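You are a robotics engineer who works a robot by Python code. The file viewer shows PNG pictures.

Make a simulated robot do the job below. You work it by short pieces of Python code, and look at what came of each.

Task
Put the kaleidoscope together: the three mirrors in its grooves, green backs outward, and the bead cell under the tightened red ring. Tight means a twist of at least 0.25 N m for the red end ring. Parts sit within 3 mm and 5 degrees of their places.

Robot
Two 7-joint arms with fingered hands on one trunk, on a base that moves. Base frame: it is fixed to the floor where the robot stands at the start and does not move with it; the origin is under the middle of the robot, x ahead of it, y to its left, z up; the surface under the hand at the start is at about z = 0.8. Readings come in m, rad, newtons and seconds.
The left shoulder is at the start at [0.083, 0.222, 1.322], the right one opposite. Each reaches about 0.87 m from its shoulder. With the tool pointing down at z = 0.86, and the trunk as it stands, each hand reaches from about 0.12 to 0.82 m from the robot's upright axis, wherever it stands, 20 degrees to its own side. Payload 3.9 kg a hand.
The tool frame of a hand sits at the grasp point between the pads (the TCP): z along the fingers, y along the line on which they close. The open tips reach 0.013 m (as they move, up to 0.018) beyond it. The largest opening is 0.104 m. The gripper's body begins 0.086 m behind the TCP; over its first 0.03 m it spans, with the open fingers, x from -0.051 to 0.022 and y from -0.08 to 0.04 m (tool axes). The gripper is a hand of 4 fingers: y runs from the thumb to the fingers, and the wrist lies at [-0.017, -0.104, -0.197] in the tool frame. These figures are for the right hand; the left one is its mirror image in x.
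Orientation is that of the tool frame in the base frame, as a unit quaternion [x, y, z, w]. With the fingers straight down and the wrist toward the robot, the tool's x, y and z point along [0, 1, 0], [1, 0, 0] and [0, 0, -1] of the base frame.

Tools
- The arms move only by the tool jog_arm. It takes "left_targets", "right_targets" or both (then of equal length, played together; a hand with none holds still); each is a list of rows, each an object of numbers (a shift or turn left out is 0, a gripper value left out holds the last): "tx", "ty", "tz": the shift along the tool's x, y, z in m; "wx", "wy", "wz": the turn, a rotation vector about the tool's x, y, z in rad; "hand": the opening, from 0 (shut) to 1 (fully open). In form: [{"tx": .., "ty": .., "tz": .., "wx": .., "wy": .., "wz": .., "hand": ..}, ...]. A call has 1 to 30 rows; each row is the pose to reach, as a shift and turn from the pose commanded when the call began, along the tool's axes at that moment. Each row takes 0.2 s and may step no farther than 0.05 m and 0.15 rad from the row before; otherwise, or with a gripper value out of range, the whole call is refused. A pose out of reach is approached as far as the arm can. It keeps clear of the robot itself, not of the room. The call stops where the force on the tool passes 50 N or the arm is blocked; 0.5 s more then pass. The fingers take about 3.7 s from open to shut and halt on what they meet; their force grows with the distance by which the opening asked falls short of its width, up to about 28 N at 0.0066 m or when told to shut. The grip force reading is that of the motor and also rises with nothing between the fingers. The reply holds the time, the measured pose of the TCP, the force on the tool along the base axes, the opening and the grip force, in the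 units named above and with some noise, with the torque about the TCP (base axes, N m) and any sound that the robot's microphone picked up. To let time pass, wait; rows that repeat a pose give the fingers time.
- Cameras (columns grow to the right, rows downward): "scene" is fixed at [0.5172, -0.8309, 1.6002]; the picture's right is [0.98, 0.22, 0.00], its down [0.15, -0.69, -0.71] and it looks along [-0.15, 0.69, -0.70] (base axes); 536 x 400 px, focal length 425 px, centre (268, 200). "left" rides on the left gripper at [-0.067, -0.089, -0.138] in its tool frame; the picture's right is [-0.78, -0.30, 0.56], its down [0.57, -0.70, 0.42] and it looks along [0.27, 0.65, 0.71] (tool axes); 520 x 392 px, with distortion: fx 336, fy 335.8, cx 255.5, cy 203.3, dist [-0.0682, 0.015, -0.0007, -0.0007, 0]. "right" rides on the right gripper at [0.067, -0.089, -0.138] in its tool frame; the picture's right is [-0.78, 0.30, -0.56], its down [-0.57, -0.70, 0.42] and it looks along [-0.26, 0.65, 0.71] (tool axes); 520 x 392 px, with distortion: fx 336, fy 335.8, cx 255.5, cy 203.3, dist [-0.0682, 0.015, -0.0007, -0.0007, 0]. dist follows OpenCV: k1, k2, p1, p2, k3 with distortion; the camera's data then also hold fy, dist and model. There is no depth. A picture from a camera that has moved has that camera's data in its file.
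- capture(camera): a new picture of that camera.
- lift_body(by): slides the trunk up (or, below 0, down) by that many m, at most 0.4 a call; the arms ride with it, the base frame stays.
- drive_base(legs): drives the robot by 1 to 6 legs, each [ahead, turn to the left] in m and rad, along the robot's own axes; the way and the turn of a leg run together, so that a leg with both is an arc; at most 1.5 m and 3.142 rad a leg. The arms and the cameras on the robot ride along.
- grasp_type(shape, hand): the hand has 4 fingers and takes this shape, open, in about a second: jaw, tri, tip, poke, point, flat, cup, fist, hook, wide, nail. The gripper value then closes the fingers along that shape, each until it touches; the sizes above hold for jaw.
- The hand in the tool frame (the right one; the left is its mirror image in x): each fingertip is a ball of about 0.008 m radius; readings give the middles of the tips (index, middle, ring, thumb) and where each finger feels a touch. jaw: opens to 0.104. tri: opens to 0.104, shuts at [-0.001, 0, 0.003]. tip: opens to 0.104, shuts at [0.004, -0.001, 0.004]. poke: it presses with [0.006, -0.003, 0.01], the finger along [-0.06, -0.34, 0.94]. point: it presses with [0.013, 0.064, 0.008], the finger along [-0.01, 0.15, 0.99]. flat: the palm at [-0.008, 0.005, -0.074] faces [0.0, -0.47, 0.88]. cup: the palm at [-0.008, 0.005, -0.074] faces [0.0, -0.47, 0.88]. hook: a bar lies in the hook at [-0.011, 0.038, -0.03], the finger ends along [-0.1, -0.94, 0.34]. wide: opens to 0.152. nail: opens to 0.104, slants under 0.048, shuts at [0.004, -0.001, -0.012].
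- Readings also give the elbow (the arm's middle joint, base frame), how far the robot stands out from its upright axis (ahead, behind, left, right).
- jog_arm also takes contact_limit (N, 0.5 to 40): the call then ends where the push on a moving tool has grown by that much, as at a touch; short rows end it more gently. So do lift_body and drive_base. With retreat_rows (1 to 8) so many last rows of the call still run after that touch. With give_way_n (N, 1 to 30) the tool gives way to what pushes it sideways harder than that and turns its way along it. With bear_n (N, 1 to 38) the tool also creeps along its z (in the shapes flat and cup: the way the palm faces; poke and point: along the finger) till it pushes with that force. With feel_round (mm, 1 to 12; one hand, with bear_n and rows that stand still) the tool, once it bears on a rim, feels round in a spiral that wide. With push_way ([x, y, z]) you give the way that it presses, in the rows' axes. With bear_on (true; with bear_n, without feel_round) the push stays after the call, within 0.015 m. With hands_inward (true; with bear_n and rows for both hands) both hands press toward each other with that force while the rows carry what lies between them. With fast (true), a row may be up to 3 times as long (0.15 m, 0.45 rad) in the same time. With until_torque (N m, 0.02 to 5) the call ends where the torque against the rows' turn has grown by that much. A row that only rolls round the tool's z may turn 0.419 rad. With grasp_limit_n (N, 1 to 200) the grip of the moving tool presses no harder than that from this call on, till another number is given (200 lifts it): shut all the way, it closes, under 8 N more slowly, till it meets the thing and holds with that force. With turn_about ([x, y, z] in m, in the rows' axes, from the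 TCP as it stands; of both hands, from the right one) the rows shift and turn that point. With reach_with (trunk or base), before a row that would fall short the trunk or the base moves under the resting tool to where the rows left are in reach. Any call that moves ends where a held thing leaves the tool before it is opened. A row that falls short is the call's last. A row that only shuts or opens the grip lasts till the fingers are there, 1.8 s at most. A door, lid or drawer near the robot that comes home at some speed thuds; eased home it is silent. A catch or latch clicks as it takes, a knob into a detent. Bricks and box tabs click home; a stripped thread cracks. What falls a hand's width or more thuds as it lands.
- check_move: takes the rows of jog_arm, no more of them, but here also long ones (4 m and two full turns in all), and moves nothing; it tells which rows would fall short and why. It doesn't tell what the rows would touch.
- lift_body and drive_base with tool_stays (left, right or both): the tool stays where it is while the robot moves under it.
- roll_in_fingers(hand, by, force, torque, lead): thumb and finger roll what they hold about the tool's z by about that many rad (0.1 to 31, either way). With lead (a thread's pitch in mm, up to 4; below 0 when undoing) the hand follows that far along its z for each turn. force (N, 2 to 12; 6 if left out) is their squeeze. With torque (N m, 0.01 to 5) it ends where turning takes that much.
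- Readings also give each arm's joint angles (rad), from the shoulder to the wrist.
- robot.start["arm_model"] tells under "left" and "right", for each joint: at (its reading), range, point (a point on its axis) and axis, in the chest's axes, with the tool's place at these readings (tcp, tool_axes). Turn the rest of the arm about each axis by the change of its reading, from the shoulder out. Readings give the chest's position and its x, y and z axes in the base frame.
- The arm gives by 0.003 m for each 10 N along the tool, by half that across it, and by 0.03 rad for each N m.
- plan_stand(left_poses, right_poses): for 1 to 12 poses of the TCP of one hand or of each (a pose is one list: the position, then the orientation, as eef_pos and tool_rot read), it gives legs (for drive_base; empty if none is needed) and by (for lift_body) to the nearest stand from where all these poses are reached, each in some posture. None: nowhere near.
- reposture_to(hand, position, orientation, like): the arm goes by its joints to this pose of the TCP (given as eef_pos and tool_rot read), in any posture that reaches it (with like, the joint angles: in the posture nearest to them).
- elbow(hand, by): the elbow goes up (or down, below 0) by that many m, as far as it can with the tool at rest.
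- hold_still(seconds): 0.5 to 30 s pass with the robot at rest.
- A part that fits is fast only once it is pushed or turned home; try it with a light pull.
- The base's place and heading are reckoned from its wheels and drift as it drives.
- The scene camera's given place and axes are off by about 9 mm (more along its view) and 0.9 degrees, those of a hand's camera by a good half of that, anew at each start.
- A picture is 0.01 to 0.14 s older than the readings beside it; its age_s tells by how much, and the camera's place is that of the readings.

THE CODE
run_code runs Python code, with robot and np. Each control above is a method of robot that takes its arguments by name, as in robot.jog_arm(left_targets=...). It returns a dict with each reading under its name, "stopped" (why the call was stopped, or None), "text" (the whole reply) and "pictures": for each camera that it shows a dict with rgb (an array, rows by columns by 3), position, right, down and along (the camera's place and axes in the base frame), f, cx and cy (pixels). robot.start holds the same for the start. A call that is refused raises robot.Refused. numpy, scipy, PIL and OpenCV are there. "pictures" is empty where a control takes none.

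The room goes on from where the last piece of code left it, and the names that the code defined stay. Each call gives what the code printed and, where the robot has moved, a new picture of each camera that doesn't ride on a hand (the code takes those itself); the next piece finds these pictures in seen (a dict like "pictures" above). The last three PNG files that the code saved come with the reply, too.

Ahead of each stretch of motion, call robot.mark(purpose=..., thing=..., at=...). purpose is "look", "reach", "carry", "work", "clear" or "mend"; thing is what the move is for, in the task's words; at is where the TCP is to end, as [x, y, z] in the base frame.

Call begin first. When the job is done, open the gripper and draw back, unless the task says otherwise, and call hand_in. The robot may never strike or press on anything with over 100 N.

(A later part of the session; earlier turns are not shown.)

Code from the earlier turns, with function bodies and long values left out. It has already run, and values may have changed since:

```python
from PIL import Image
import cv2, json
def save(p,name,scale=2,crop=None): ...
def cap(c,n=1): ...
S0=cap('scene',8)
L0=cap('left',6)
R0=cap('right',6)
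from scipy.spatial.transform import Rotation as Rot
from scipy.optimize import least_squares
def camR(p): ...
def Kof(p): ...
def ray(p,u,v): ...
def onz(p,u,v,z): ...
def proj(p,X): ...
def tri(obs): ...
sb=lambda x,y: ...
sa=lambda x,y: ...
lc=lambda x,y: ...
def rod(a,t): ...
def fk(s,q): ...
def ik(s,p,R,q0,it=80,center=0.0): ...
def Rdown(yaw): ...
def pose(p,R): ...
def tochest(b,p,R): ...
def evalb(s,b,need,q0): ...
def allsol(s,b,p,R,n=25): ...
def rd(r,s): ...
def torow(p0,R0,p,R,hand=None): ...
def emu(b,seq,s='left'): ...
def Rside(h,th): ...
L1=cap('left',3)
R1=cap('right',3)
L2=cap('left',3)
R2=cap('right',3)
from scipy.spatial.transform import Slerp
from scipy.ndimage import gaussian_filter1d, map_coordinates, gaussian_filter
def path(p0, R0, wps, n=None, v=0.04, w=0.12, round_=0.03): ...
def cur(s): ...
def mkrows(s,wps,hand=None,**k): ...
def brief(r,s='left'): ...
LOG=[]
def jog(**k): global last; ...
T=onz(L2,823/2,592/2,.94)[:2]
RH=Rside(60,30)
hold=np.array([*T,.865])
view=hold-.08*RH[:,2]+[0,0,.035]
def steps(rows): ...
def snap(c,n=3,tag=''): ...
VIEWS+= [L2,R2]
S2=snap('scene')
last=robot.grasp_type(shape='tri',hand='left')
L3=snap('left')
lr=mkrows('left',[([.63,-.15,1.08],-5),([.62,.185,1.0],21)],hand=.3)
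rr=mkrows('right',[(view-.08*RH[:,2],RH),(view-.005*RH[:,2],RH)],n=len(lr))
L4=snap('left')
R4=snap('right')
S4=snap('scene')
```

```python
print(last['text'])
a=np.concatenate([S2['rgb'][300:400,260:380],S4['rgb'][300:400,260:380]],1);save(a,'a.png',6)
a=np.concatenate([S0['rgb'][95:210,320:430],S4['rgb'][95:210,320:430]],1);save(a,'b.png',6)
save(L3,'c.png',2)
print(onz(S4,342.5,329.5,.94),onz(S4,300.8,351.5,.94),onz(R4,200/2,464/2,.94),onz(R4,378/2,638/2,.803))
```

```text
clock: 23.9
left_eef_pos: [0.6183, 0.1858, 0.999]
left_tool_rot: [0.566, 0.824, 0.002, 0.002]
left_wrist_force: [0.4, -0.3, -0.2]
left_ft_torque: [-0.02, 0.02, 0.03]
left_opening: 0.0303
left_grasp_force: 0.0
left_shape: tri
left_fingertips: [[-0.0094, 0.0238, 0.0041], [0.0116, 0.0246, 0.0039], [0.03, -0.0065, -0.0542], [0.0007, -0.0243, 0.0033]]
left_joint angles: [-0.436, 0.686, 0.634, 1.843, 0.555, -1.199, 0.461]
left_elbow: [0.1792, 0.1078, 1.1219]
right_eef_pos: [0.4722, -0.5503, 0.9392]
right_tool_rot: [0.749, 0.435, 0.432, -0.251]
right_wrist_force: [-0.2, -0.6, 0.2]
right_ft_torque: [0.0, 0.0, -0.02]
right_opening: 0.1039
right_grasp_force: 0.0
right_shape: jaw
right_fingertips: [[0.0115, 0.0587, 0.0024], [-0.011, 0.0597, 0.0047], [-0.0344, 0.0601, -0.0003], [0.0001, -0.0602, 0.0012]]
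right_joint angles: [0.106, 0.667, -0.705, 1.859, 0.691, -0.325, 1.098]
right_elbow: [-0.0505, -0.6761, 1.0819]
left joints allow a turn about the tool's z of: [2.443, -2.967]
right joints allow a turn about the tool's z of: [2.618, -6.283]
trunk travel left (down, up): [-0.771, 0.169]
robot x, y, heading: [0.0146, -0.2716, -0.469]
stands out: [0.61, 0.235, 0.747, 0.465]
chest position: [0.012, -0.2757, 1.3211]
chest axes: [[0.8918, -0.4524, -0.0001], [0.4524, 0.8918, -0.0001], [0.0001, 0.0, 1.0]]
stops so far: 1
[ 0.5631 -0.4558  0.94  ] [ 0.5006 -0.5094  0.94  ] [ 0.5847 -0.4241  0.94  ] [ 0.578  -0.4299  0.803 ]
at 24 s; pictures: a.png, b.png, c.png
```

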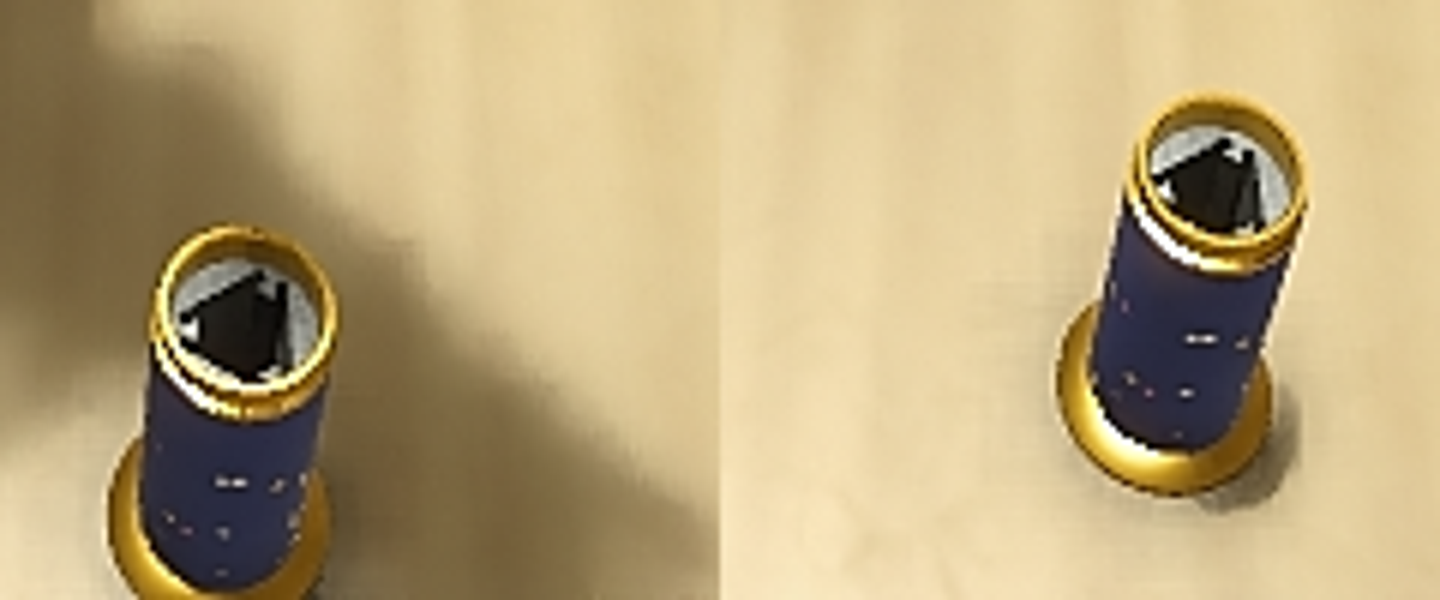

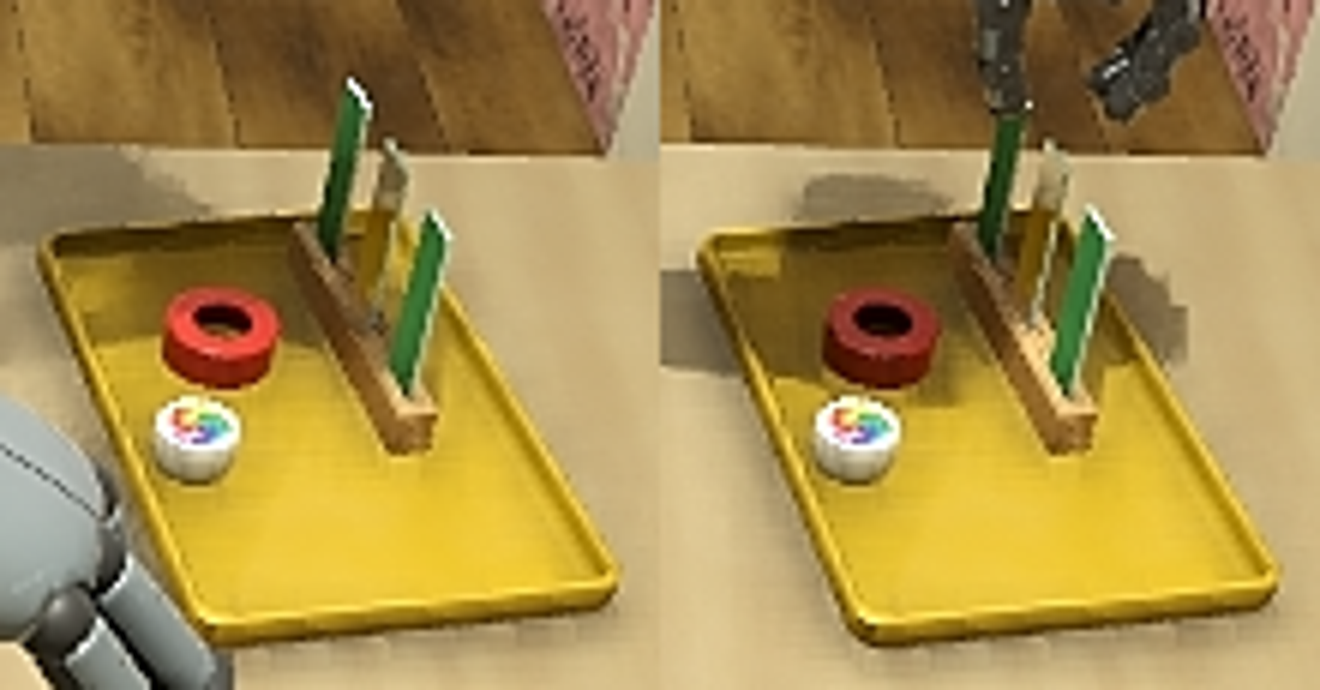

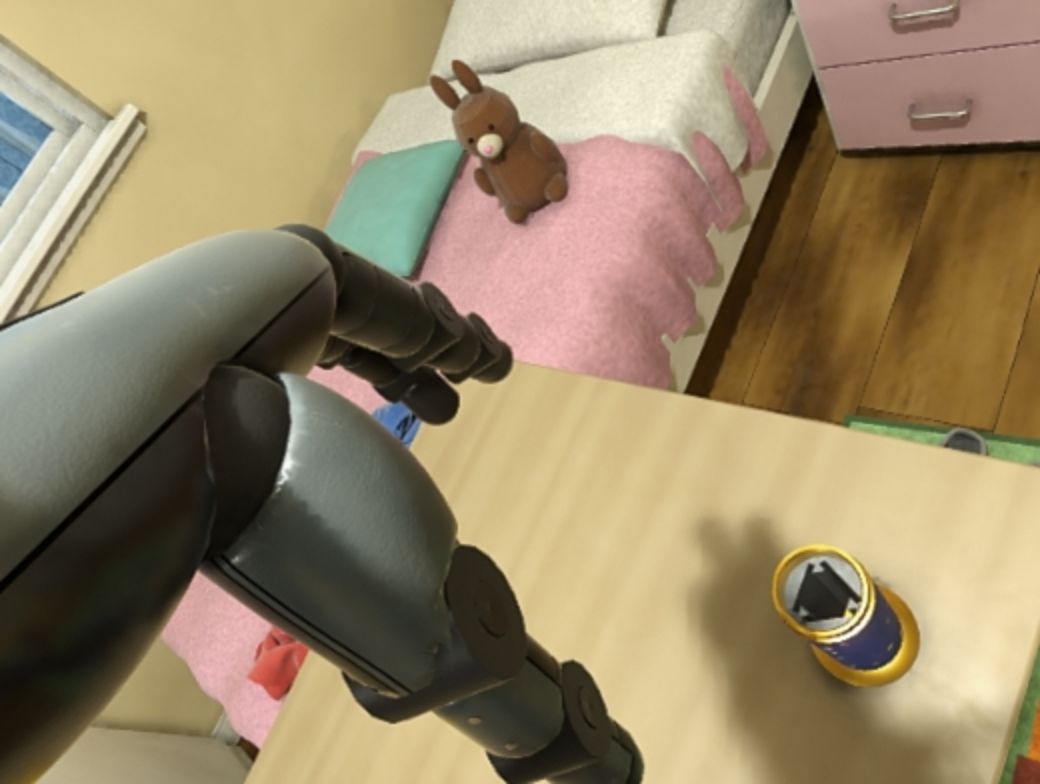

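```python
# nominal camera-in-tool transforms, averaged over views
CAM={}
for c,vs in (('left',[L2,L3,L4]),('right',[R2,R4])):
    ts=[];Rs=[]
    for v in vs+[dict(L0 if c=='left' else R0,r=robot.start)]:
        p,R=rd(v['r'],c);ts.append(R.T@(v['position']-p));Rs.append(R.T@camR(v))
    print(c,np.array(ts))
    CAM[c]=(np.mean(ts,0),Rot.from_matrix(np.array(Rs)).mean().as_matrix())
def toolpose(v):
    t,Rc=CAM[v['cam']];R=Rot.from_matrix(camR(v)@Rc.T).as_matrix();return np.array(v['r'][v['cam']+'_eef_pos'],float),R
CAL={'left':np.zeros(6),'right':np.zeros(6),'scene':np.zeros(6)}
def cal(v,x=None,tool=False,d=None):
    c=v['cam'];x=CAL[c] if x is None else x
    o={k:v[k] for k in ('rgb','f','cx','cy','fy','dist','cam') if k in v}
    if c=='scene':
        pos=v['position']+x[:3];R=Rot.from_rotvec(x[3:]).as_matrix()@camR(v)
    else:
        t,Rc=CAM[c];p,Rt=(np.zeros(3),np.eye(3)) if tool else toolpose(v)
        if d is not None: p=p+d[:3];Rt=Rot.from_rotvec(d[3:]).as_matrix()@Rt
        pos=p+Rt@(t+x[:3]);R=Rt@Rot.from_rotvec(x[3:]).as_matrix()@Rc
    o.update(position=pos,right=R[:,0],down=R[:,1],along=R[:,2]);return o
from PIL import ImageDraw
def show(v,name,crop,sc,lines=(),pts=(),circ=(),gamma=1.,grid=0):
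    im=Image.fromarray((255*(v['rgb']/255.)**gamma).astype(np.uint8)).crop(crop);im=im.resize((im.width*sc,im.height*sc),Image.BICUBIC);d=ImageDraw.Draw(im)
    f=lambda uv:((uv[0]-crop[0])*sc,(uv[1]-crop[1])*sc)
    for l in lines: d.line([f(u) for u in l],fill=(255,0,255),width=1)
    for u in pts:
        x,y=f(u);d.ellipse((x-1.5,y-1.5,x+1.5,y+1.5),fill=(0,255,255))
    for u,r in circ:
        x,y=f(u);r*=sc;d.ellipse((x-r,y-r,x+r,y+r),outline=(255,0,0))
    if name: im.save(name)
    return im
def tipcirc(v,rad=.008):
    c=cal(v,tool=True);X=np.array(v['r'][v['cam']+'_fingertips']);return [(u,336*rad/((x-c['position'])@c['along'])) for u,x in zip(proj(c,X),X)]
show(L4,'a.png',(190,180,380,340),6,circ=tipcirc(L4))
show(L3,'b.png',(170,140,350,392),4,circ=tipcirc(L3))
show(R4,'c.png',(170,130,350,392),4,circ=tipcirc(R4))
```

```text
left [[-0.0676 -0.0905 -0.1395]
 [-0.0677 -0.0897 -0.1379]
 [-0.0649 -0.09   -0.1381]
 [-0.0683 -0.0906 -0.1378]]
right [[ 0.0672 -0.0881 -0.139 ]
 [ 0.0696 -0.0905 -0.1385]
 [ 0.0679 -0.0905 -0.1373]]
at 24 s; pictures: a.png, b.png, c.png
```

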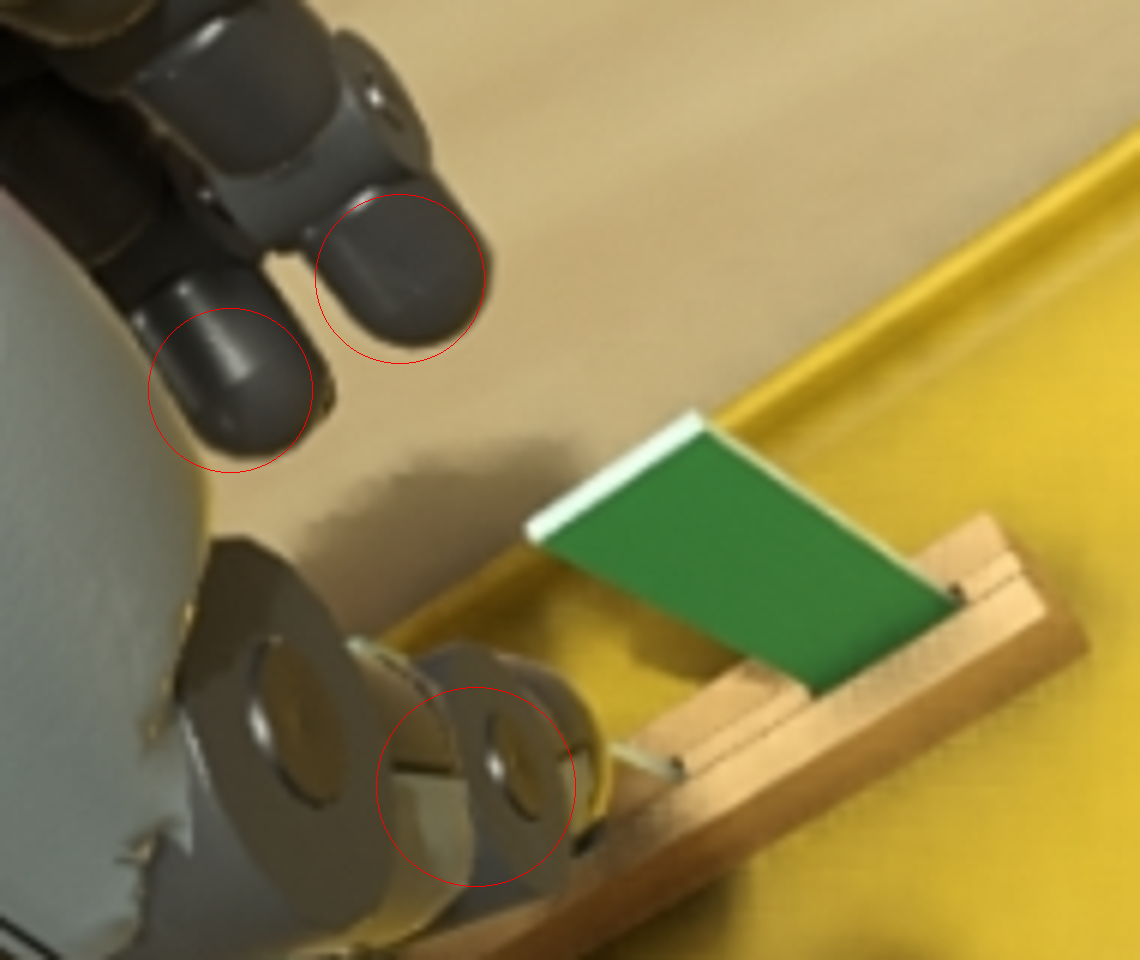

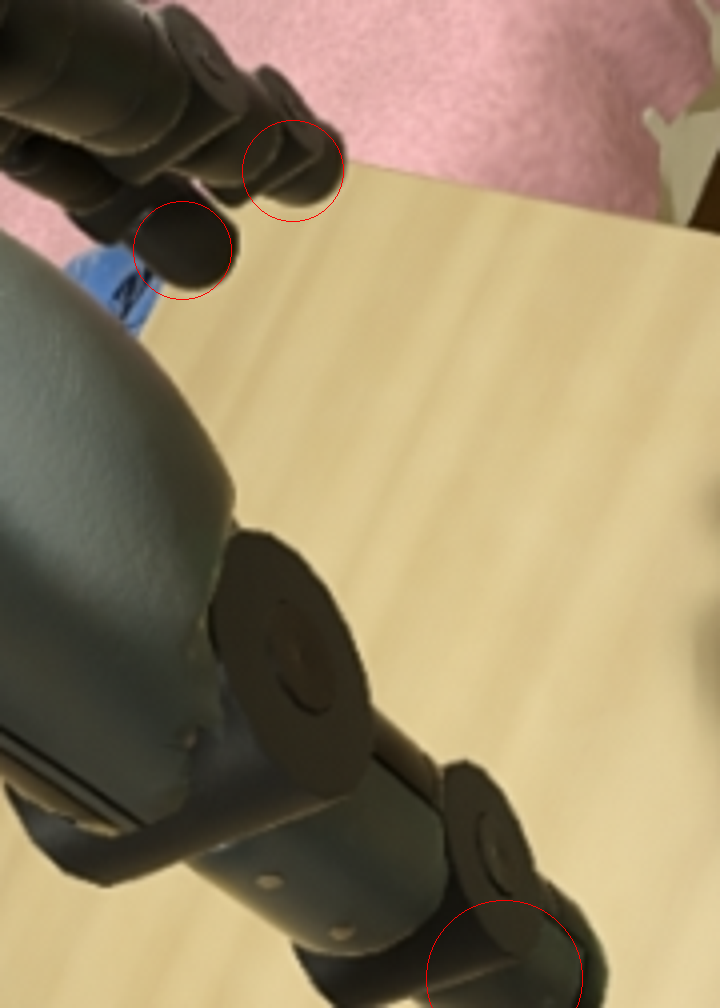

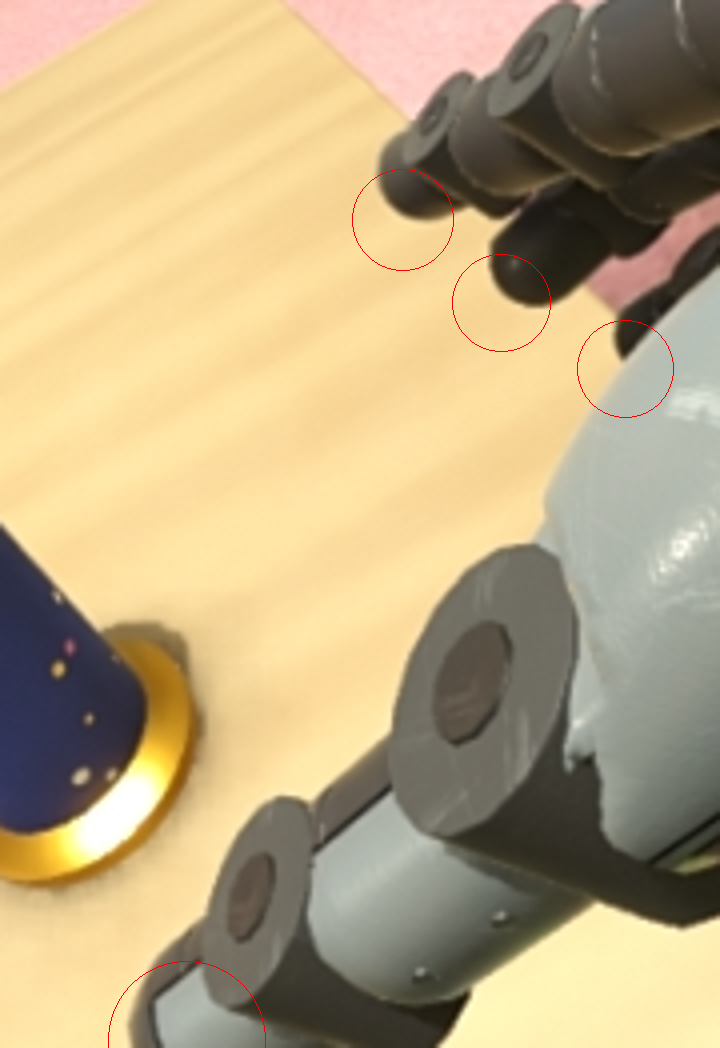

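```python
for v in [L2,L3,L4,R2,R4]:
    p,R=rd(v['r'],v['cam']);print(v['cam'],np.degrees(Rot.from_matrix(R.T@camR(v)@CAM[v['cam']][1].T).as_rotvec()))
def orth(M):
    U,_,V=np.linalg.svd(M);return U@V
CAM['left']=(np.array([-.067,-.089,-.138]),CAM['left'][1]);CAM['right']=(np.array([.067,-.089,-.138]),CAM['right'][1])
def toolpose(v): return rd(v['r'],v['cam'])
r1={'left_eef_pos':[0.5175,-0.1228,1.1728],'left_tool_rot':[0.831,0.557,0,0],'right_eef_pos':[0.2998,-0.5268,1.1215],'right_tool_rot':[0.831,0.556,0,.001]}
for v,c,r_ in ((L0,'left',robot.start),(R0,'right',robot.start),(L1,'left',r1),(R1,'right',r1),(S0,'scene',robot.start)): v['cam']=c;v['r']=r_
BV=[L0,R0,L1,R1,L2,R2,L4,R4,S4];BST=[0,0,1,1,2,2,2,2,2]
hmL=np.array([(0,155),(105,110),(150,106),(175,120),(230,138),(262,175),(278,225),(250,262),(300,300),(330,385),(330,392),(245,392),(160,355),(100,295),(0,385)],np.int32)
hmR=np.array([(520,120),(420,92),(370,90),(300,125),(258,170),(295,215),(305,255),(262,305),(225,330),(198,385),(198,392),(295,392),(370,365),(450,290),(520,375)],np.int32)
sift=cv2.SIFT_create(contrastThreshold=.02);KP=[]
for v in BV:
    g=cv2.resize(cv2.cvtColor(v['rgb'],cv2.COLOR_RGB2GRAY),None,fx=2,fy=2,interpolation=cv2.INTER_CUBIC);m=np.full(g.shape,255,np.uint8)
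    if v['cam']!='scene':cv2.fillPoly(m,[2*(hmL if v['cam']=='left' else hmR)],0)
    k,d=sift.detectAndCompute(g,m);KP.append((np.array([(np.array(x.pt)+.25)/2 for x in k]),d))
MT=[];bf=cv2.BFMatcher()
for i in range(len(BV)):
    for j in range(i):
        mm=[]
        for a,b in bf.knnMatch(KP[i][1],KP[j][1],k=2):
            if a.distance<.75*b.distance:
                u,w=KP[i][0][a.queryIdx],KP[j][0][a.trainIdx]
                X,e=tri([(BV[i],*u),(BV[j],*w)]);dd=(X-BV[i]['position'])@BV[i]['along']
                if .15<dd<4 and e[0]<.012+.012*dd and X[2]>-.1 and np.linalg.norm(X[:2]-[.54,-.46])>.12:mm.append(np.r_[u,w])
        if len(mm)>=3:MT.append((i,j,np.array(mm)));print(i,j,len(mm),end='; ')
```

```text
left [ 0.0125  0.118  -0.0051]
left [ 0.0528  0.0182 -0.0118]
left [ 0.012   0.0527 -0.0185]
right [0.1027 0.0273 0.0125]
right [-0.1192 -0.0366 -0.0171]
1 0 5; 2 0 20; 2 1 10; 3 2 10; 4 1 6; 4 2 31; 4 3 59; 5 1 4; 5 2 3; 5 3 144; 5 4 43; 6 0 35; 6 1 3; 7 2 18; 7 3 20; 7 4 19; 7 5 12; 8 0 9; 8 1 9; 8 2 10; 8 3 16; 8 4 13; 8 6 12; 8 7 13;
at 24 s; pictures: none, as the robot has not moved
```

```python
def nrm(v,uv):
    uv=np.atleast_2d(np.array(uv,float))
    if 'dist' in v: xy=cv2.undistortPoints(uv[:,None,:].copy(),Kof(v),np.array(v['dist'],float))[:,0]
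    else: xy=(uv-[v['cx'],v['cy']])/v['f']
    d=np.c_[xy,np.ones(len(xy))];return d/np.linalg.norm(d,axis=1)[:,None]
MTn=[(i,j,nrm(BV[i],m[:,:2]),nrm(BV[j],m[:,2:])) for i,j,m in MT]
l4=lambda x,y:(6,190+x/6,180+y/6); l0=lambda x,y:(0,240+x/6,250+y/6); s0=lambda x,y:(8,320+x/9,95+y/9)
MP={'m1a':[l4(700,419),l0(220,168),s0(670,357)],'m1b':[l4(530,533),l0(155,258),s0(648,317)],'rack':[l4(1045,607),l0(445,245),s0(600,627)],
 'tc1':[(2,326,54),(3,178,6),(7,229,119)],'tc2':[(3,209,250.5),(7,471.5,351.5)],
 'top0':[(8,300.8,351.5),(3,80+588/9,105+268/9),(4,380+335/11,265+330/11)],'top1':[(8,260+(1222-720)/6,300+168/6),(7,100,232)],
 'foot0':[(8,296.5,387.5),(3,80+312/9,105+755/9),(4,380+582/11,265+575/11)],'foot1':[(8,260+(1165-720)/6,300+390/6),(7,189,319)]}
TIP=[(L4,0,190+410/6,180+270/6),(L4,1,190+250/6,180+383/6),(L3,0,170+305/4,140+165/4),(L3,1,170+193/4,140+245/4),(R4,0,170+420/4,130+178/4),(R4,1,170+535/4,130+262/4)]
def cams(x):
    out=[]
    for k,(v,st) in enumerate(zip(BV,BST)):
        c=cal(v,x[{'left':0,'right':6,'scene':12}[v['cam']]:][:6],d=x[24+6*k:30+6*k] if k<8 else None)
        if st<2:
            o=x[18+3*st:21+3*st];Rz=rod([0,0,1],o[2]);c['position']=Rz@c['position']+[o[0],o[1],0]
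            for a in ('right','down','along'):c[a]=Rz@c[a]
        out.append(c)
    return out
def rob(r,s=1.): return np.sign(r)*s*np.sqrt(np.log1p((r/s)**2))
def res(x,verbose=False):
    C=cams(x);r=[]
    for i,j,a,b in MTn:
        a=a@camR(C[i]).T;b=b@camR(C[j]).T;t=C[j]['position']-C[i]['position'];t/=np.linalg.norm(t)
        na,nb=np.cross(t,a),np.cross(t,b);e=(na*b).sum(1)/np.sqrt((na**2).sum(1)+(nb**2).sum(1))*340
        r.append(rob(e/.4,SC))
        if verbose:print(i,j,len(e),np.median(np.abs(e)).round(2),end='; ')
    Xs={}
    for k,obs in MP.items():
        X,_=tri([(C[i],u,w) for i,u,w in obs]);Xs[k]=X;e=np.concatenate([proj(C[i],X)[0]-[u,w] for i,u,w in obs]);r.append(rob(e/.6,3*SC))
        if verbose:print(k,X,e.round(1))
    r.append((Xs['top0']-Xs['foot0'])[:2]/.001);r.append((Xs['top1']-Xs['foot1'])[:2]/.001)
    r.append(np.array([Xs['top0'][2]-Xs['top1'][2],Xs['foot0'][2]-Xs['foot1'][2],(Xs['tc1'][2]-Xs['tc2'][2])/3])/.001)
    for v,k,u,w in TIP:
        e=proj(cal(v,x[0:6] if v['cam']=='left' else x[6:12],tool=True),v['r'][v['cam']+'_fingertips'][k])[0]-[u,w];r.append(e/1.)
        if verbose:print('tip',e.round(1))
    r.append(x/sig);return np.concatenate(r)
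sig=np.r_[[.003]*3,[.006]*3,[.003]*3,[.006]*3,[.02]*3,[.02]*3,[.02,.02,.02]*2,([.0005]*3+[.0012]*3)*8]
x=np.zeros(len(sig))
for SC in (8,1.5):
    so=least_squares(res,x,x_scale=sig,max_nfev=25);x=so.x
res(x,True);sd=np.sqrt(np.diag(np.linalg.inv(so.jac.T@so.jac)))
print(x[:24].reshape(-1,6),'\n',sd[:24].reshape(-1,6))
XBA=x.copy();CAL['left'],CAL['right'],CAL['scene']=x[:6].copy(),x[6:12].copy(),x[12:18].copy()
```

```text
1 0 5 0.93; 2 0 20 0.19; 2 1 10 0.16; 3 2 10 0.37; 4 1 6 0.28; 4 2 31 0.22; 4 3 59 0.16; 5 1 4 0.16; 5 2 3 0.05; 5 3 144 0.07; 5 4 43 0.26; 6 0 35 0.16; 6 1 3 3.02; 7 2 18 3.45; 7 3 20 0.33; 7 4 19 0.16; 7 5 12 0.16; 8 0 9 3.62; 8 1 9 6.59; 8 2 10 11.59; 8 3 16 7.14; 8 4 13 17.03; 8 6 12 2.62; 8 7 13 9.28; m1a [0.6543 0.1907 0.9225] [ 0.3  0.6  0.1  0.1  0.3 -0.1]
m1b [0.6473 0.2178 0.9174] [ 1.2 -0.5 -0.9  0.  -0.3  0.1]
rack [0.6522 0.1783 0.8288] [-0.2  0.5  0.  -0.3 -0.   0. ]
tc1 [ 1.0339 -0.5248  0.7981] [-0.3  0.5  0.6  1.  -0.7 -0.6]
tc2 [ 0.4511 -0.642   0.8007] [ 0.   0.3 -0.6 -0.5]
top0 [ 0.5104 -0.4864  0.9402] [ 0.6 -0.2  0.1  0.2  0.8  0.1]
top1 [ 0.5713 -0.43    0.9404] [-0.1 -0.4  0.9 -0.2]
foot0 [ 0.5102 -0.4855  0.8049] [-0.3  0.1  0.4  0.  -0.6  0.4]
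foot1 [ 0.5719 -0.4295  0.8065] [-0.   0.3 -0.5  0.1]
tip [ 1.2 -0.1]
tip [-0.4 -0.2]
tip [-0.6  0.3]
tip [0.  0.1]
tip [ 1.8 -0.7]
tip [-1.5  0.4]
[[ 0.001  -0.0016 -0.0011  0.0006  0.0039  0.0011]
 [-0.0031 -0.0002  0.0102  0.0012  0.0042 -0.0026]
 [ 0.0041  0.0137 -0.0324  0.0313 -0.0081  0.0027]
 [ 0.0046  0.0024  0.0136  0.0031  0.0033  0.0087]] 
 [[0.0007 0.001  0.0012 0.0017 0.0013 0.0016]
 [0.0008 0.0012 0.0011 0.0015 0.0014 0.0015]
 [0.0025 0.0021 0.0029 0.0035 0.0029 0.0021]
 [0.001  0.0014 0.0016 0.0011 0.0015 0.0014]]
at 24 s; pictures: none, as the robot has not moved
```

```python
c=cal(L4)
a,b=onz(c,*l4(700,419)[1:],.918),onz(c,*l4(530,533)[1:],.918);print(a,b,np.linalg.norm(a-b),np.degrees(np.arctan2(*(b-a)[[1,0]]))-90)
m1=(a+b)/2
a,b=onz(c,*l4(1045,607)[1:],.828),onz(c,470/2,718/2,.828);yawR=np.degrees(np.arctan2(*(b-a)[[1,0]]))-90;print(a,b,yawR)
T=np.array([.5715,-.4298])
RV=Rside(70,48);view=np.array([*(T-.075*np.array([np.cos(np.radians(70)),np.sin(np.radians(70))])),.92])
lr=mkrows('left',[([m1[0],m1[1],.945],yawR)],n=6);rr=mkrows('right',[(view,RV)],n=6)
t=robot.check_move(left_targets=lr,right_targets=rr)['text'];print(t,steps(rr))
if t.startswith('every') and abs(yawR-21)<3:
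    jog(left_targets=lr,right_targets=rr)
    L5=snap('left');R5=snap('right');S5=snap('scene')
    show(L5,'a.png',(190,180,380,340),6,circ=tipcirc(L5));save(R5,'r.png');save(L5,'l.png')
```

```text
[0.6573 0.1932 0.918 ] [0.6472 0.2188 0.918 ] 0.02752999385799745 21.51957172617044
[0.6533 0.1784 0.828 ] [0.5943 0.3277 0.828 ] 21.57586837473596
every row is in reach
left fingertips at the last pose, as now bent (base frame): [[0.677, 0.206, 0.942], [0.671, 0.225, 0.942], [0.636, 0.231, 1.0], [0.63, 0.197, 0.943]]
right fingertips at the last pose, as now bent (base frame): [[0.605, -0.511, 0.928], [0.6, -0.527, 0.912], [0.593, -0.546, 0.899], [0.49, -0.479, 0.921]] (np.float64(0.0206993505163946), np.float64(0.08088056713344133))
t 25.6 left [0.6518 0.2072 0.9457] yaw 21.60 z [-0.011  0.005 -1.   ] F [0.9, -0.5, 1.2] T [0.03, -0.01, -0.01] open 0.0303 grip 0.0 
   q [-0.309, 0.723, 0.539, 1.58, 0.527, -1.066, 0.417] tips [[-0.0094, 0.0238, 0.0041], [0.0116, 0.0246, 0.0039], [0.03, -0.0065, -0.0542], [0.0007, -0.0243, 0.0033]] chest [0.0121, -0.2757, 1.3211]
   >> left joints allow a turn about the tool's z of: [1.571, -2.269]
   >> right joints allow a turn about the tool's z of: [2.443, -0.349]
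t 25.6 right [ 0.5473 -0.5016  0.9215] yaw -20.16 z [ 0.23   0.626 -0.745] F [0.6, -0.2, 0.3] T [-0.01, 0.0, -0.01] open 0.1039 grip 0.0 
   q [0.421, 0.478, -0.845, 1.627, 0.572, -0.611, 1.045] tips [[0.0115, 0.0587, 0.0024], [-0.011, 0.0597, 0.0047], [-0.0344, 0.0601, -0.0003], [0.0001, -0.0602, 0.0012]] chest [0.0121, -0.2757, 1.3211]
   >> left joints allow a turn about the tool's z of: [1.571, -2.269]
   >> right joints allow a turn about the tool's z of: [2.443, -0.349]
at 26 s; pictures: scene, a.png, r.png, l.png
```

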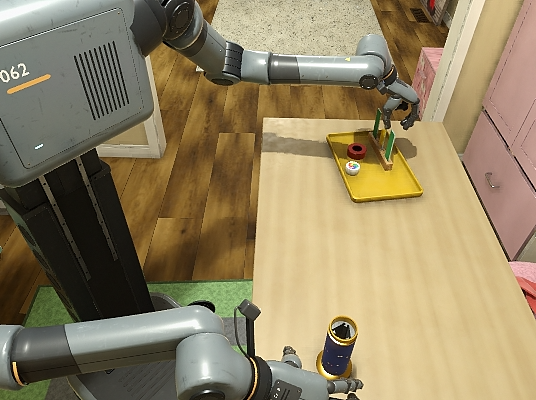

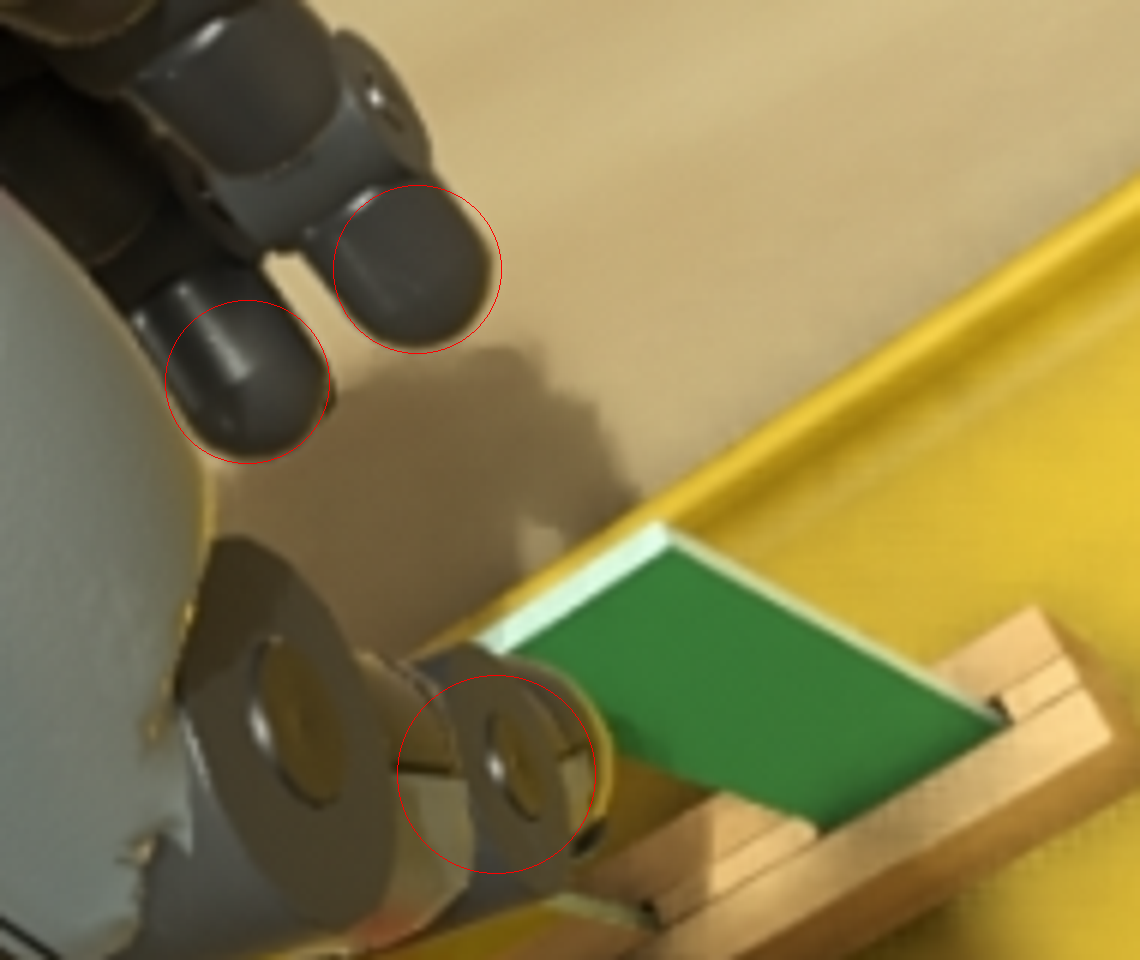

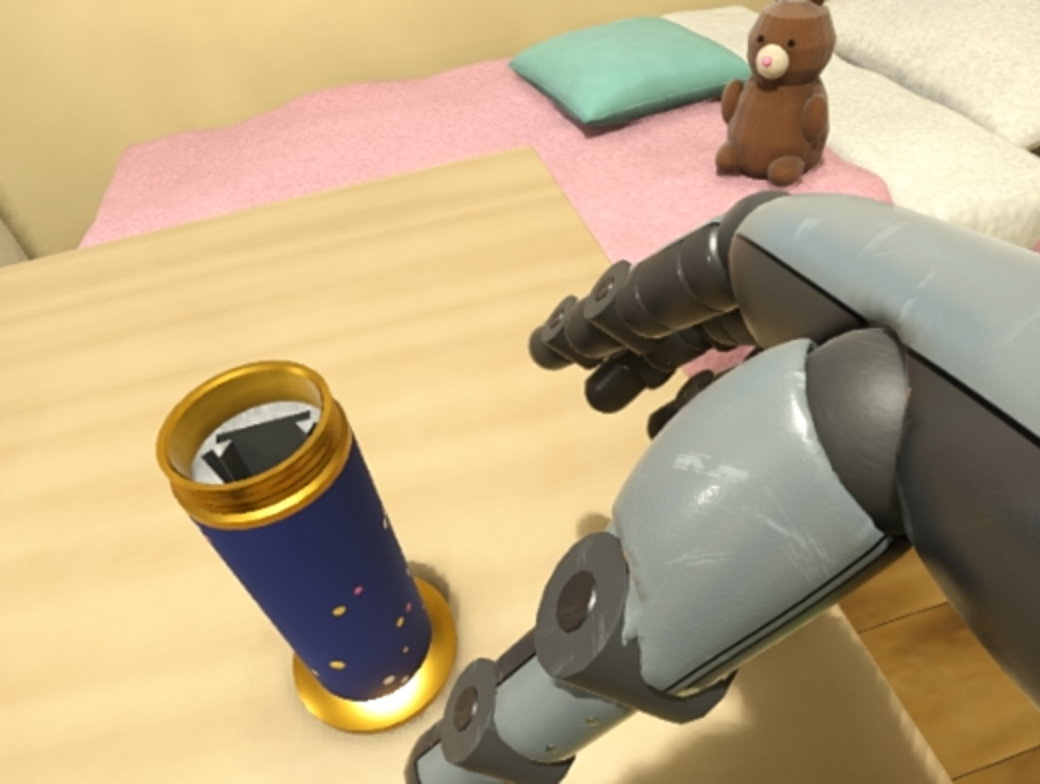

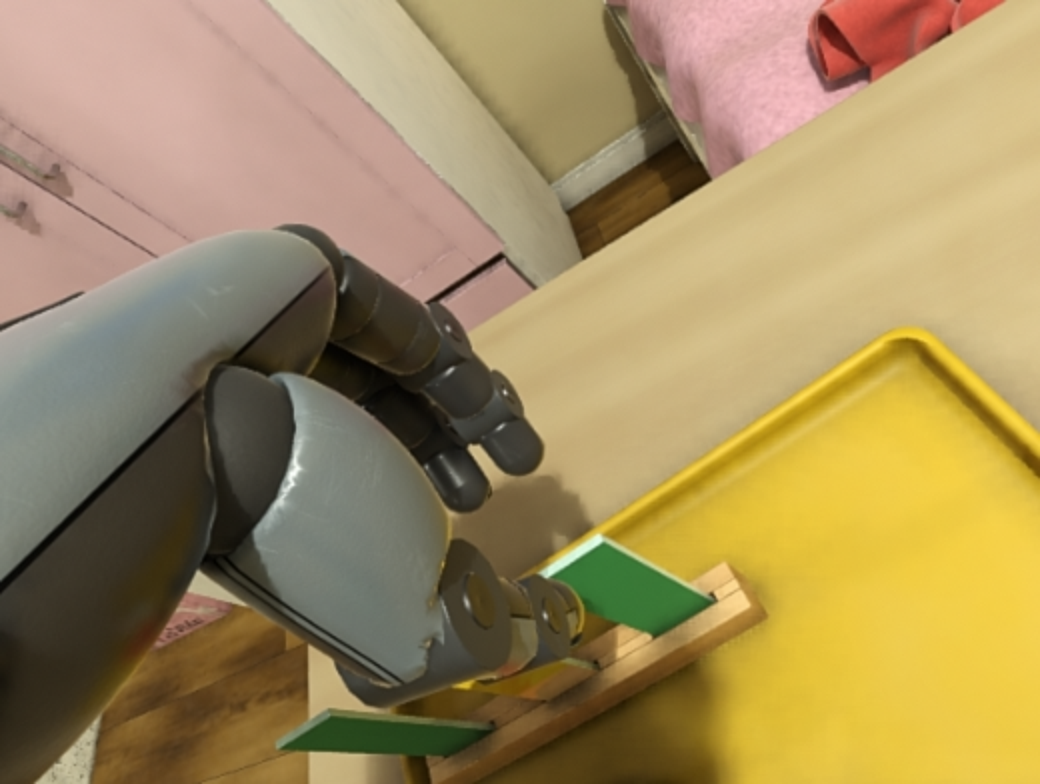

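```python
show(L5,'a.png',(130,315,310,392),8);show(L4,'b.png',(200,300,460,392),5);show(R5,'c.png',(70,170,190,280),9)
```

```text
at 26 s; pictures: a.png, b.png, c.png
```

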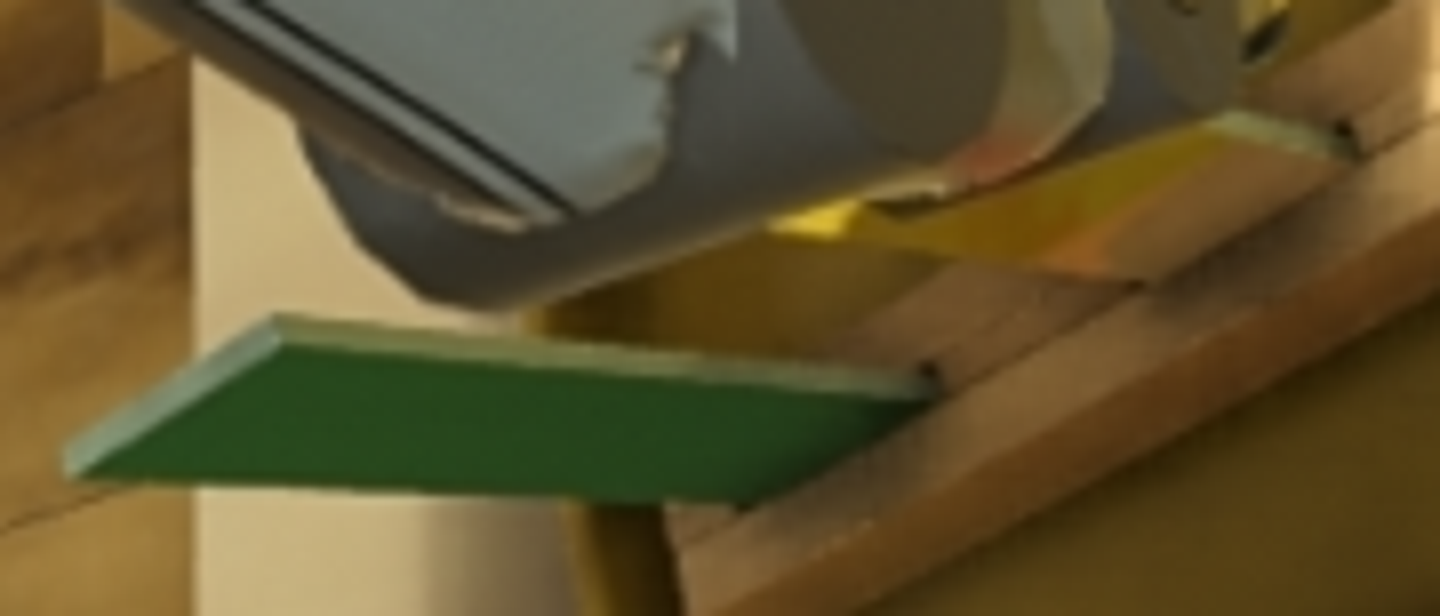

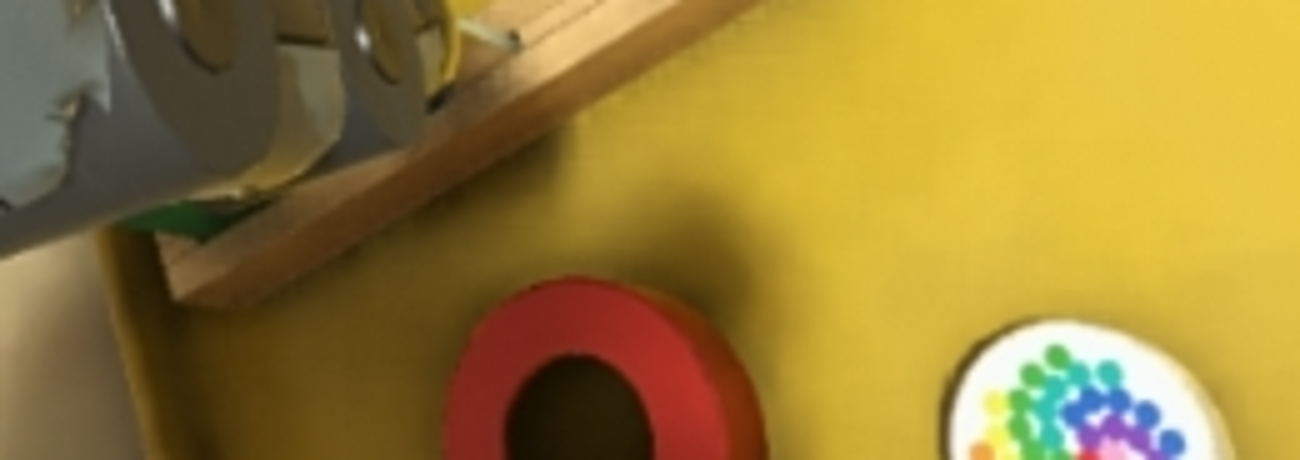

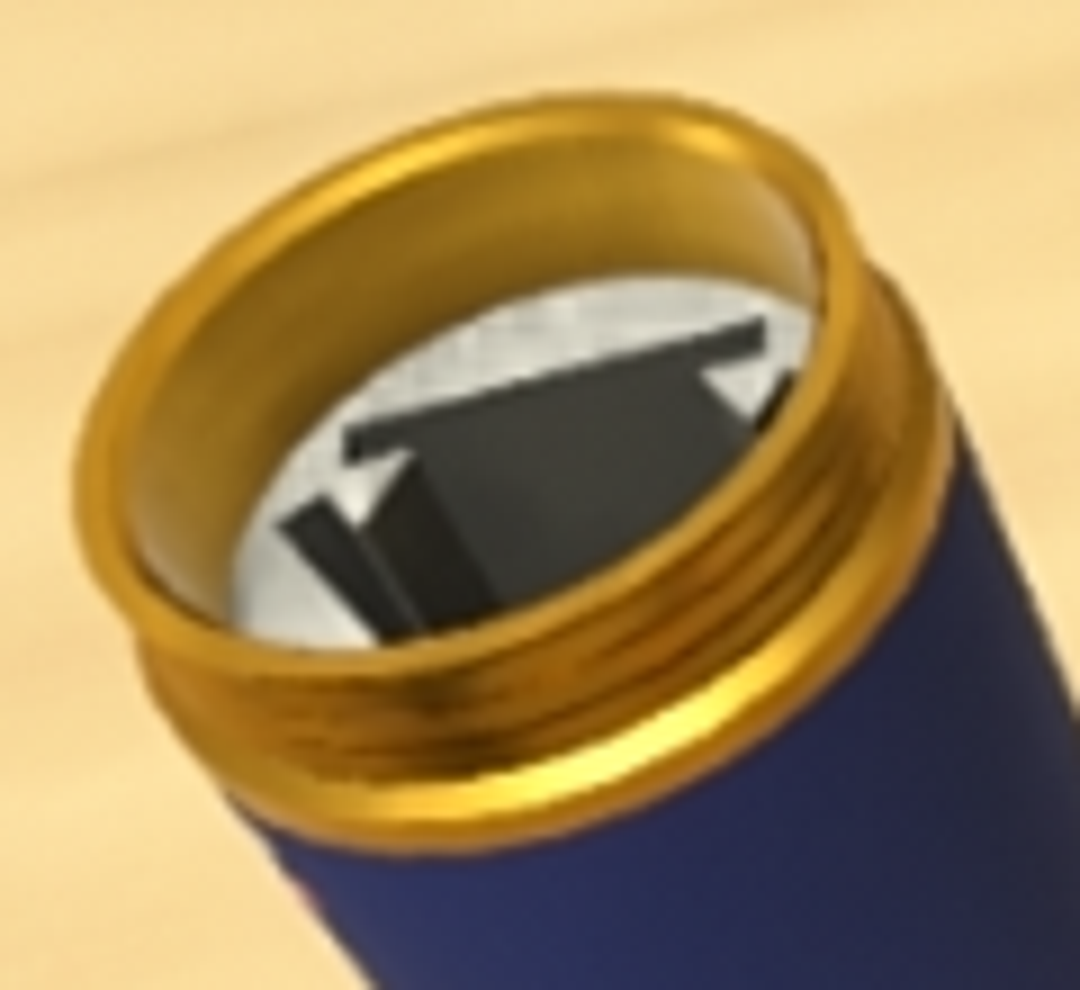

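```python
A6=lambda x,y:(190+x/6,180+y/6);B8=lambda x,y:(130+x/8,315+y/8);C5=lambda x,y:(200+x/5,300+y/5)
# rack frame: origin at foot middle of m1's near face, u along rack (to the left), n away from the robot
def rackpts(q):
    o=q[:3];n=np.array([np.cos(q[3]),np.sin(q[3]),0]);u=np.array([-n[1],n[0],0]);W,sp,H,e,d,l1,l3,th,s1,s3=q[4:14];z=np.array([0,0,1.])
    f=lambda a,b,c:o+a*u+b*n+c*z
    return dict(f1r=f(-W/2,0,0),f1l=f(W/2,0,0),t1r=f(-W/2+s1,l1,H),t1l=f(W/2+s1,l1,H),t1rb=f(-W/2+s1,l1+th,H),t1lb=f(W/2+s1,l1+th,H),f2r=f(sp-W/2,0,0),f2l=f(sp+W/2,0,0),f3r=f(2*sp-W/2,0,0),f3l=f(2*sp+W/2,0,0),
      t3r=f(2*sp-W/2+s3,l3,H),t3l=f(2*sp+W/2+s3,l3,H),t3rb=f(2*sp-W/2+s3,l3+th,H),t3lb=f(2*sp+W/2+s3,l3+th,H),rr=f(-e,-d,0),rl=f(2*sp+e,-d,0),c1=f(s1,l1+th/2,H),c2=f(sp,th/2,H),c3=f(2*sp+s3,l3+th/2,H))
O4=dict(f1r=A6(962,605),f1l=A6(815,696),t1r=A6(705,429),t1l=A6(533,543),t1rb=A6(694,407),t1lb=A6(522,522),f2r=A6(684,779),f3l=C5(205,241),rr=A6(1046,607),rl=C5(175,298))
O5=dict(f1r=A6(1005,727),f1l=A6(822,834),t1r=A6(673,544),t1rb=A6(659,519),f2r=B8(1348,163),f2l=B8(1142,285),f3r=B8(935,402),f3l=B8(742,508),t3r=B8(283,345),t3l=B8(68,478),t3rb=B8(276,313),t3lb=B8(62,450),rr=A6(1111,737),rl=B8(680,553))
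def rr_(q):
    P_=rackpts(q);r=[]
    for v,O,d in((L4,O4,q[14:20]),(L5,O5,q[20:26])):
        c=cal(v,d=d);r+=[(proj(c,P_[k])[0]-O[k])/.4 for k in O]
    r.append(q[14:]/np.array(([.0004]*3+[.0012]*3)*2));r.append(q[[9,10]]/.002);r.append(q[12:14]/.0007);return np.concatenate(r)
so=least_squares(rr_,np.r_[.65,.205,.828,.376,.027,.055,.09,.025,.008,0,0,.003,0,0,np.zeros(12)],x_scale=.001);QR=so.x
print(QR[:14],'\n',np.sqrt(np.diag(np.linalg.inv(so.jac.T@so.jac)))[:14],'\n',so.fun.round(1));RP=rackpts(QR);print(RP['c1'],RP['c2'],RP['c3'],np.degrees(QR[3]))
```

```text
[ 0.6483  0.2038  0.831   0.3658  0.0274  0.0549  0.0916  0.0245  0.0056  0.     -0.002   0.0029  0.0001  0.0002] 
 [0.0011 0.0016 0.0043 0.0018 0.0004 0.0009 0.0016 0.0004 0.0002 0.0004 0.0004 0.0002 0.0003 0.0006] 
 [ 1.2  2.8  2.7  1.3 -0.2 -0.5 -1.  -0.2  0.6  1.1  0.5  0.9 -0.4  1.6 -0.8 -0.6 -2.2 -0.3 -1.6 -5.1  1.   2.   1.9  0.2 -0.4 -0.3  0.6 -0.6  1.5
 -0.5 -1.3 -1.4 -0.4 -3.   0.4 -3.8  0.3  0.8 -1.2  0.5  1.  -0.1 -0.2 -1.4 -3.  -3.3  0.7 10.5 -1.4  1.6 -0.5  1.3  0.6 -1.9  1.4 -1.6  0.5 -0.5
  0.   2.1  0.  -1.   0.2  0.3]
[0.6496 0.2044 0.9226] [0.63   0.2556 0.9226] [0.6084 0.3064 0.9226] 20.95896056864148
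at 26 s; pictures: none, as the robot has not moved
```

```python
del O5['rl']
so=least_squares(rr_,QR,x_scale=.001);QR=so.x
print(QR[:14],'\n',np.sqrt(np.diag(np.linalg.inv(so.jac.T@so.jac)))[:14],'\n',so.fun.round(1));RP=rackpts(QR);print(RP['c1'],RP['c2'],RP['c3'],np.degrees(QR[3]))
c=cal(L4)
# rack's lower corner, on the tray floor, straight below its upper corner
zs=np.linspace(.79,.83,401);e=[np.linalg.norm(proj(c,[*RP['rr'][:2],z])[0]-A6(1090,652)) for z in zs];print('tray floor',zs[np.argmin(e)],min(e))
print('tray corner',tri([(cal(L4),855/2,343/2),(cal(L5),903/2,326/2)]))
C=cams(XBA)
print('with L0',tri([(C[0],*l0(220,168)[1:]),(cal(L4),*A6(700,418)),(cal(L5),*A6(666,531))]),(RP['t1r']+RP['t1rb'])/2)
print('with L0',tri([(C[0],*l0(445,245)[1:]),(cal(L4),*O4['rr']),(cal(L5),*O5['rr'])]),RP['rr'])
```

```text
[ 0.6465  0.2008  0.8406  0.3779  0.0264  0.0529  0.0878  0.0241  0.0074 -0.0005 -0.0008  0.0028  0.0001  0.0003] 
 [0.0011 0.0015 0.0042 0.002  0.0004 0.0009 0.0016 0.0004 0.0003 0.0004 0.0004 0.0002 0.0003 0.0006] 
 [-0.9  0.6  1.2 -0.5 -0.4 -0.8 -0.3 -0.2  0.3  0.8  1.1  1.  -1.   0.   0.  -0.7 -0.8  0.9 -0.2 -0.  -0.4  0.2  0.9 -0.3 -0.6 -0.1  0.2 -0.5  1.1
  0.1 -1.5  0.5 -0.2 -0.1  0.6  0.3  0.3  0.  -1.1  1.3  0.9 -0.8 -0.2 -0.6  0.6 -0.6 -1.1  1.2 -0.3  0.8  0.3 -0.2  1.1 -1.2  0.3 -0.4  0.   0.4
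 -0.2 -0.4  0.2  0.4]
[0.6473 0.2012 0.9284] [0.6283 0.2505 0.9284] [0.6079 0.2996 0.9284] 21.653407571925356
tray floor 0.8162 0.08879360514241434
tray corner (array([0.7764, 0.1004, 0.7809]), [np.float64(0.0007197777829466232), np.float64(0.0007197777829464363)])
with L0 (array([0.6514, 0.1881, 0.9296]), [np.float64(0.0006007535959331949), np.float64(0.0007890579962217846), np.float64(0.0006031210055219156)]) [0.6522 0.1889 0.9284]
with L0 (array([0.6505, 0.1775, 0.8327]), [np.float64(0.0005188045594653194), np.float64(0.001409086870738179), np.float64(0.0011899313804743553)]) [0.6486 0.1756 0.8406]
at 26 s; pictures: none, as the robot has not moved
```

```python
def applyrow(c,row):
    p,R=c;g=lambda *k:np.array([row.get(a,0.) for a in k]);return p+R@g('tx','ty','tz'),R@Rot.from_rotvec(g('wx','wy','wz')).as_matrix()
v0=np.array([0.4749,-0.5478,0.94])-.005*RH[:,2]
CMD={'left':applyrow((np.array([.62,.185,1.0]),Rdown(21)),lr[-1]),'right':applyrow((v0,RH),rr[-1])}
print(CMD['left'][0],CMD['left'][1][:,2],CMD['right'][0])
def mkrows(s,wps,hand=None,rel=False,**k):
    p0,R0=cur(s) if rel else CMD[s];return [torow(p0,R0,p,R,hand) for p,R in path(p0,R0,wps,**k)]
def jog(**k):
    global last
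    last=robot.jog_arm(**k);LOG.append(last)
    for s in ('left','right'):
        if s+'_targets' in k:
            if last['stopped'] or 'bear_n' in k or 'give_way_n' in k or 'turn_about' in k or 'commanded pose is now' in last['text']: CMD[s]=cur(s)
            else: CMD[s]=applyrow(CMD[s],k[s+'_targets'][-1])
            brief(last,s);p,R=cur(s);print('   err mm',((p-CMD[s][0])*1e3).round(1),'mrad',(Rot.from_matrix(R@CMD[s][1].T).as_rotvec()*1e3).round(1))
    return last
yawR=21.5;Rg=Rdown(yawR)
g1=np.array([.6495,.2042,.9165])-.001*Rg[:,0]
jog(left_targets=mkrows('left',[(g1,Rg)],hand=.16,n=4))
L6=snap('left');show(L6,'a.png',(190,180,400,350),6,circ=tipcirc(L6),pts=proj(cal(L6),np.array(list(RP.values()))));show(L6,'b.png',(100,315,310,392),7,pts=proj(cal(L6),np.array(list(RP.values()))))
```

```text
[0.6537 0.2051 0.9458] [-0.0056 -0.001  -1.    ] [ 0.5467 -0.5019  0.9234]
t 26.8 left [0.6494 0.2044 0.9162] yaw 21.51 z [ 0.  0. -1.] F [-0.1, 0.1, 0.2] T [0.01, -0.01, 0.01] open 0.0172 grip 0.0 
   q [-0.305, 0.681, 0.515, 1.538, 0.501, -0.993, 0.412] tips [[-0.0069, 0.0123, 0.0029], [0.0114, 0.0138, 0.0033], [0.0299, -0.0069, -0.0553], [-0.0009, -0.0104, 0.0011]] chest [0.0122, -0.2757, 1.3211]
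   >> left joints allow a turn about the tool's z of: [1.396, -2.094]
   err mm [-0.5  1.1 -0.3] mrad [-0.   0.   0.1]
at 27 s; pictures: scene, a.png, b.png
```

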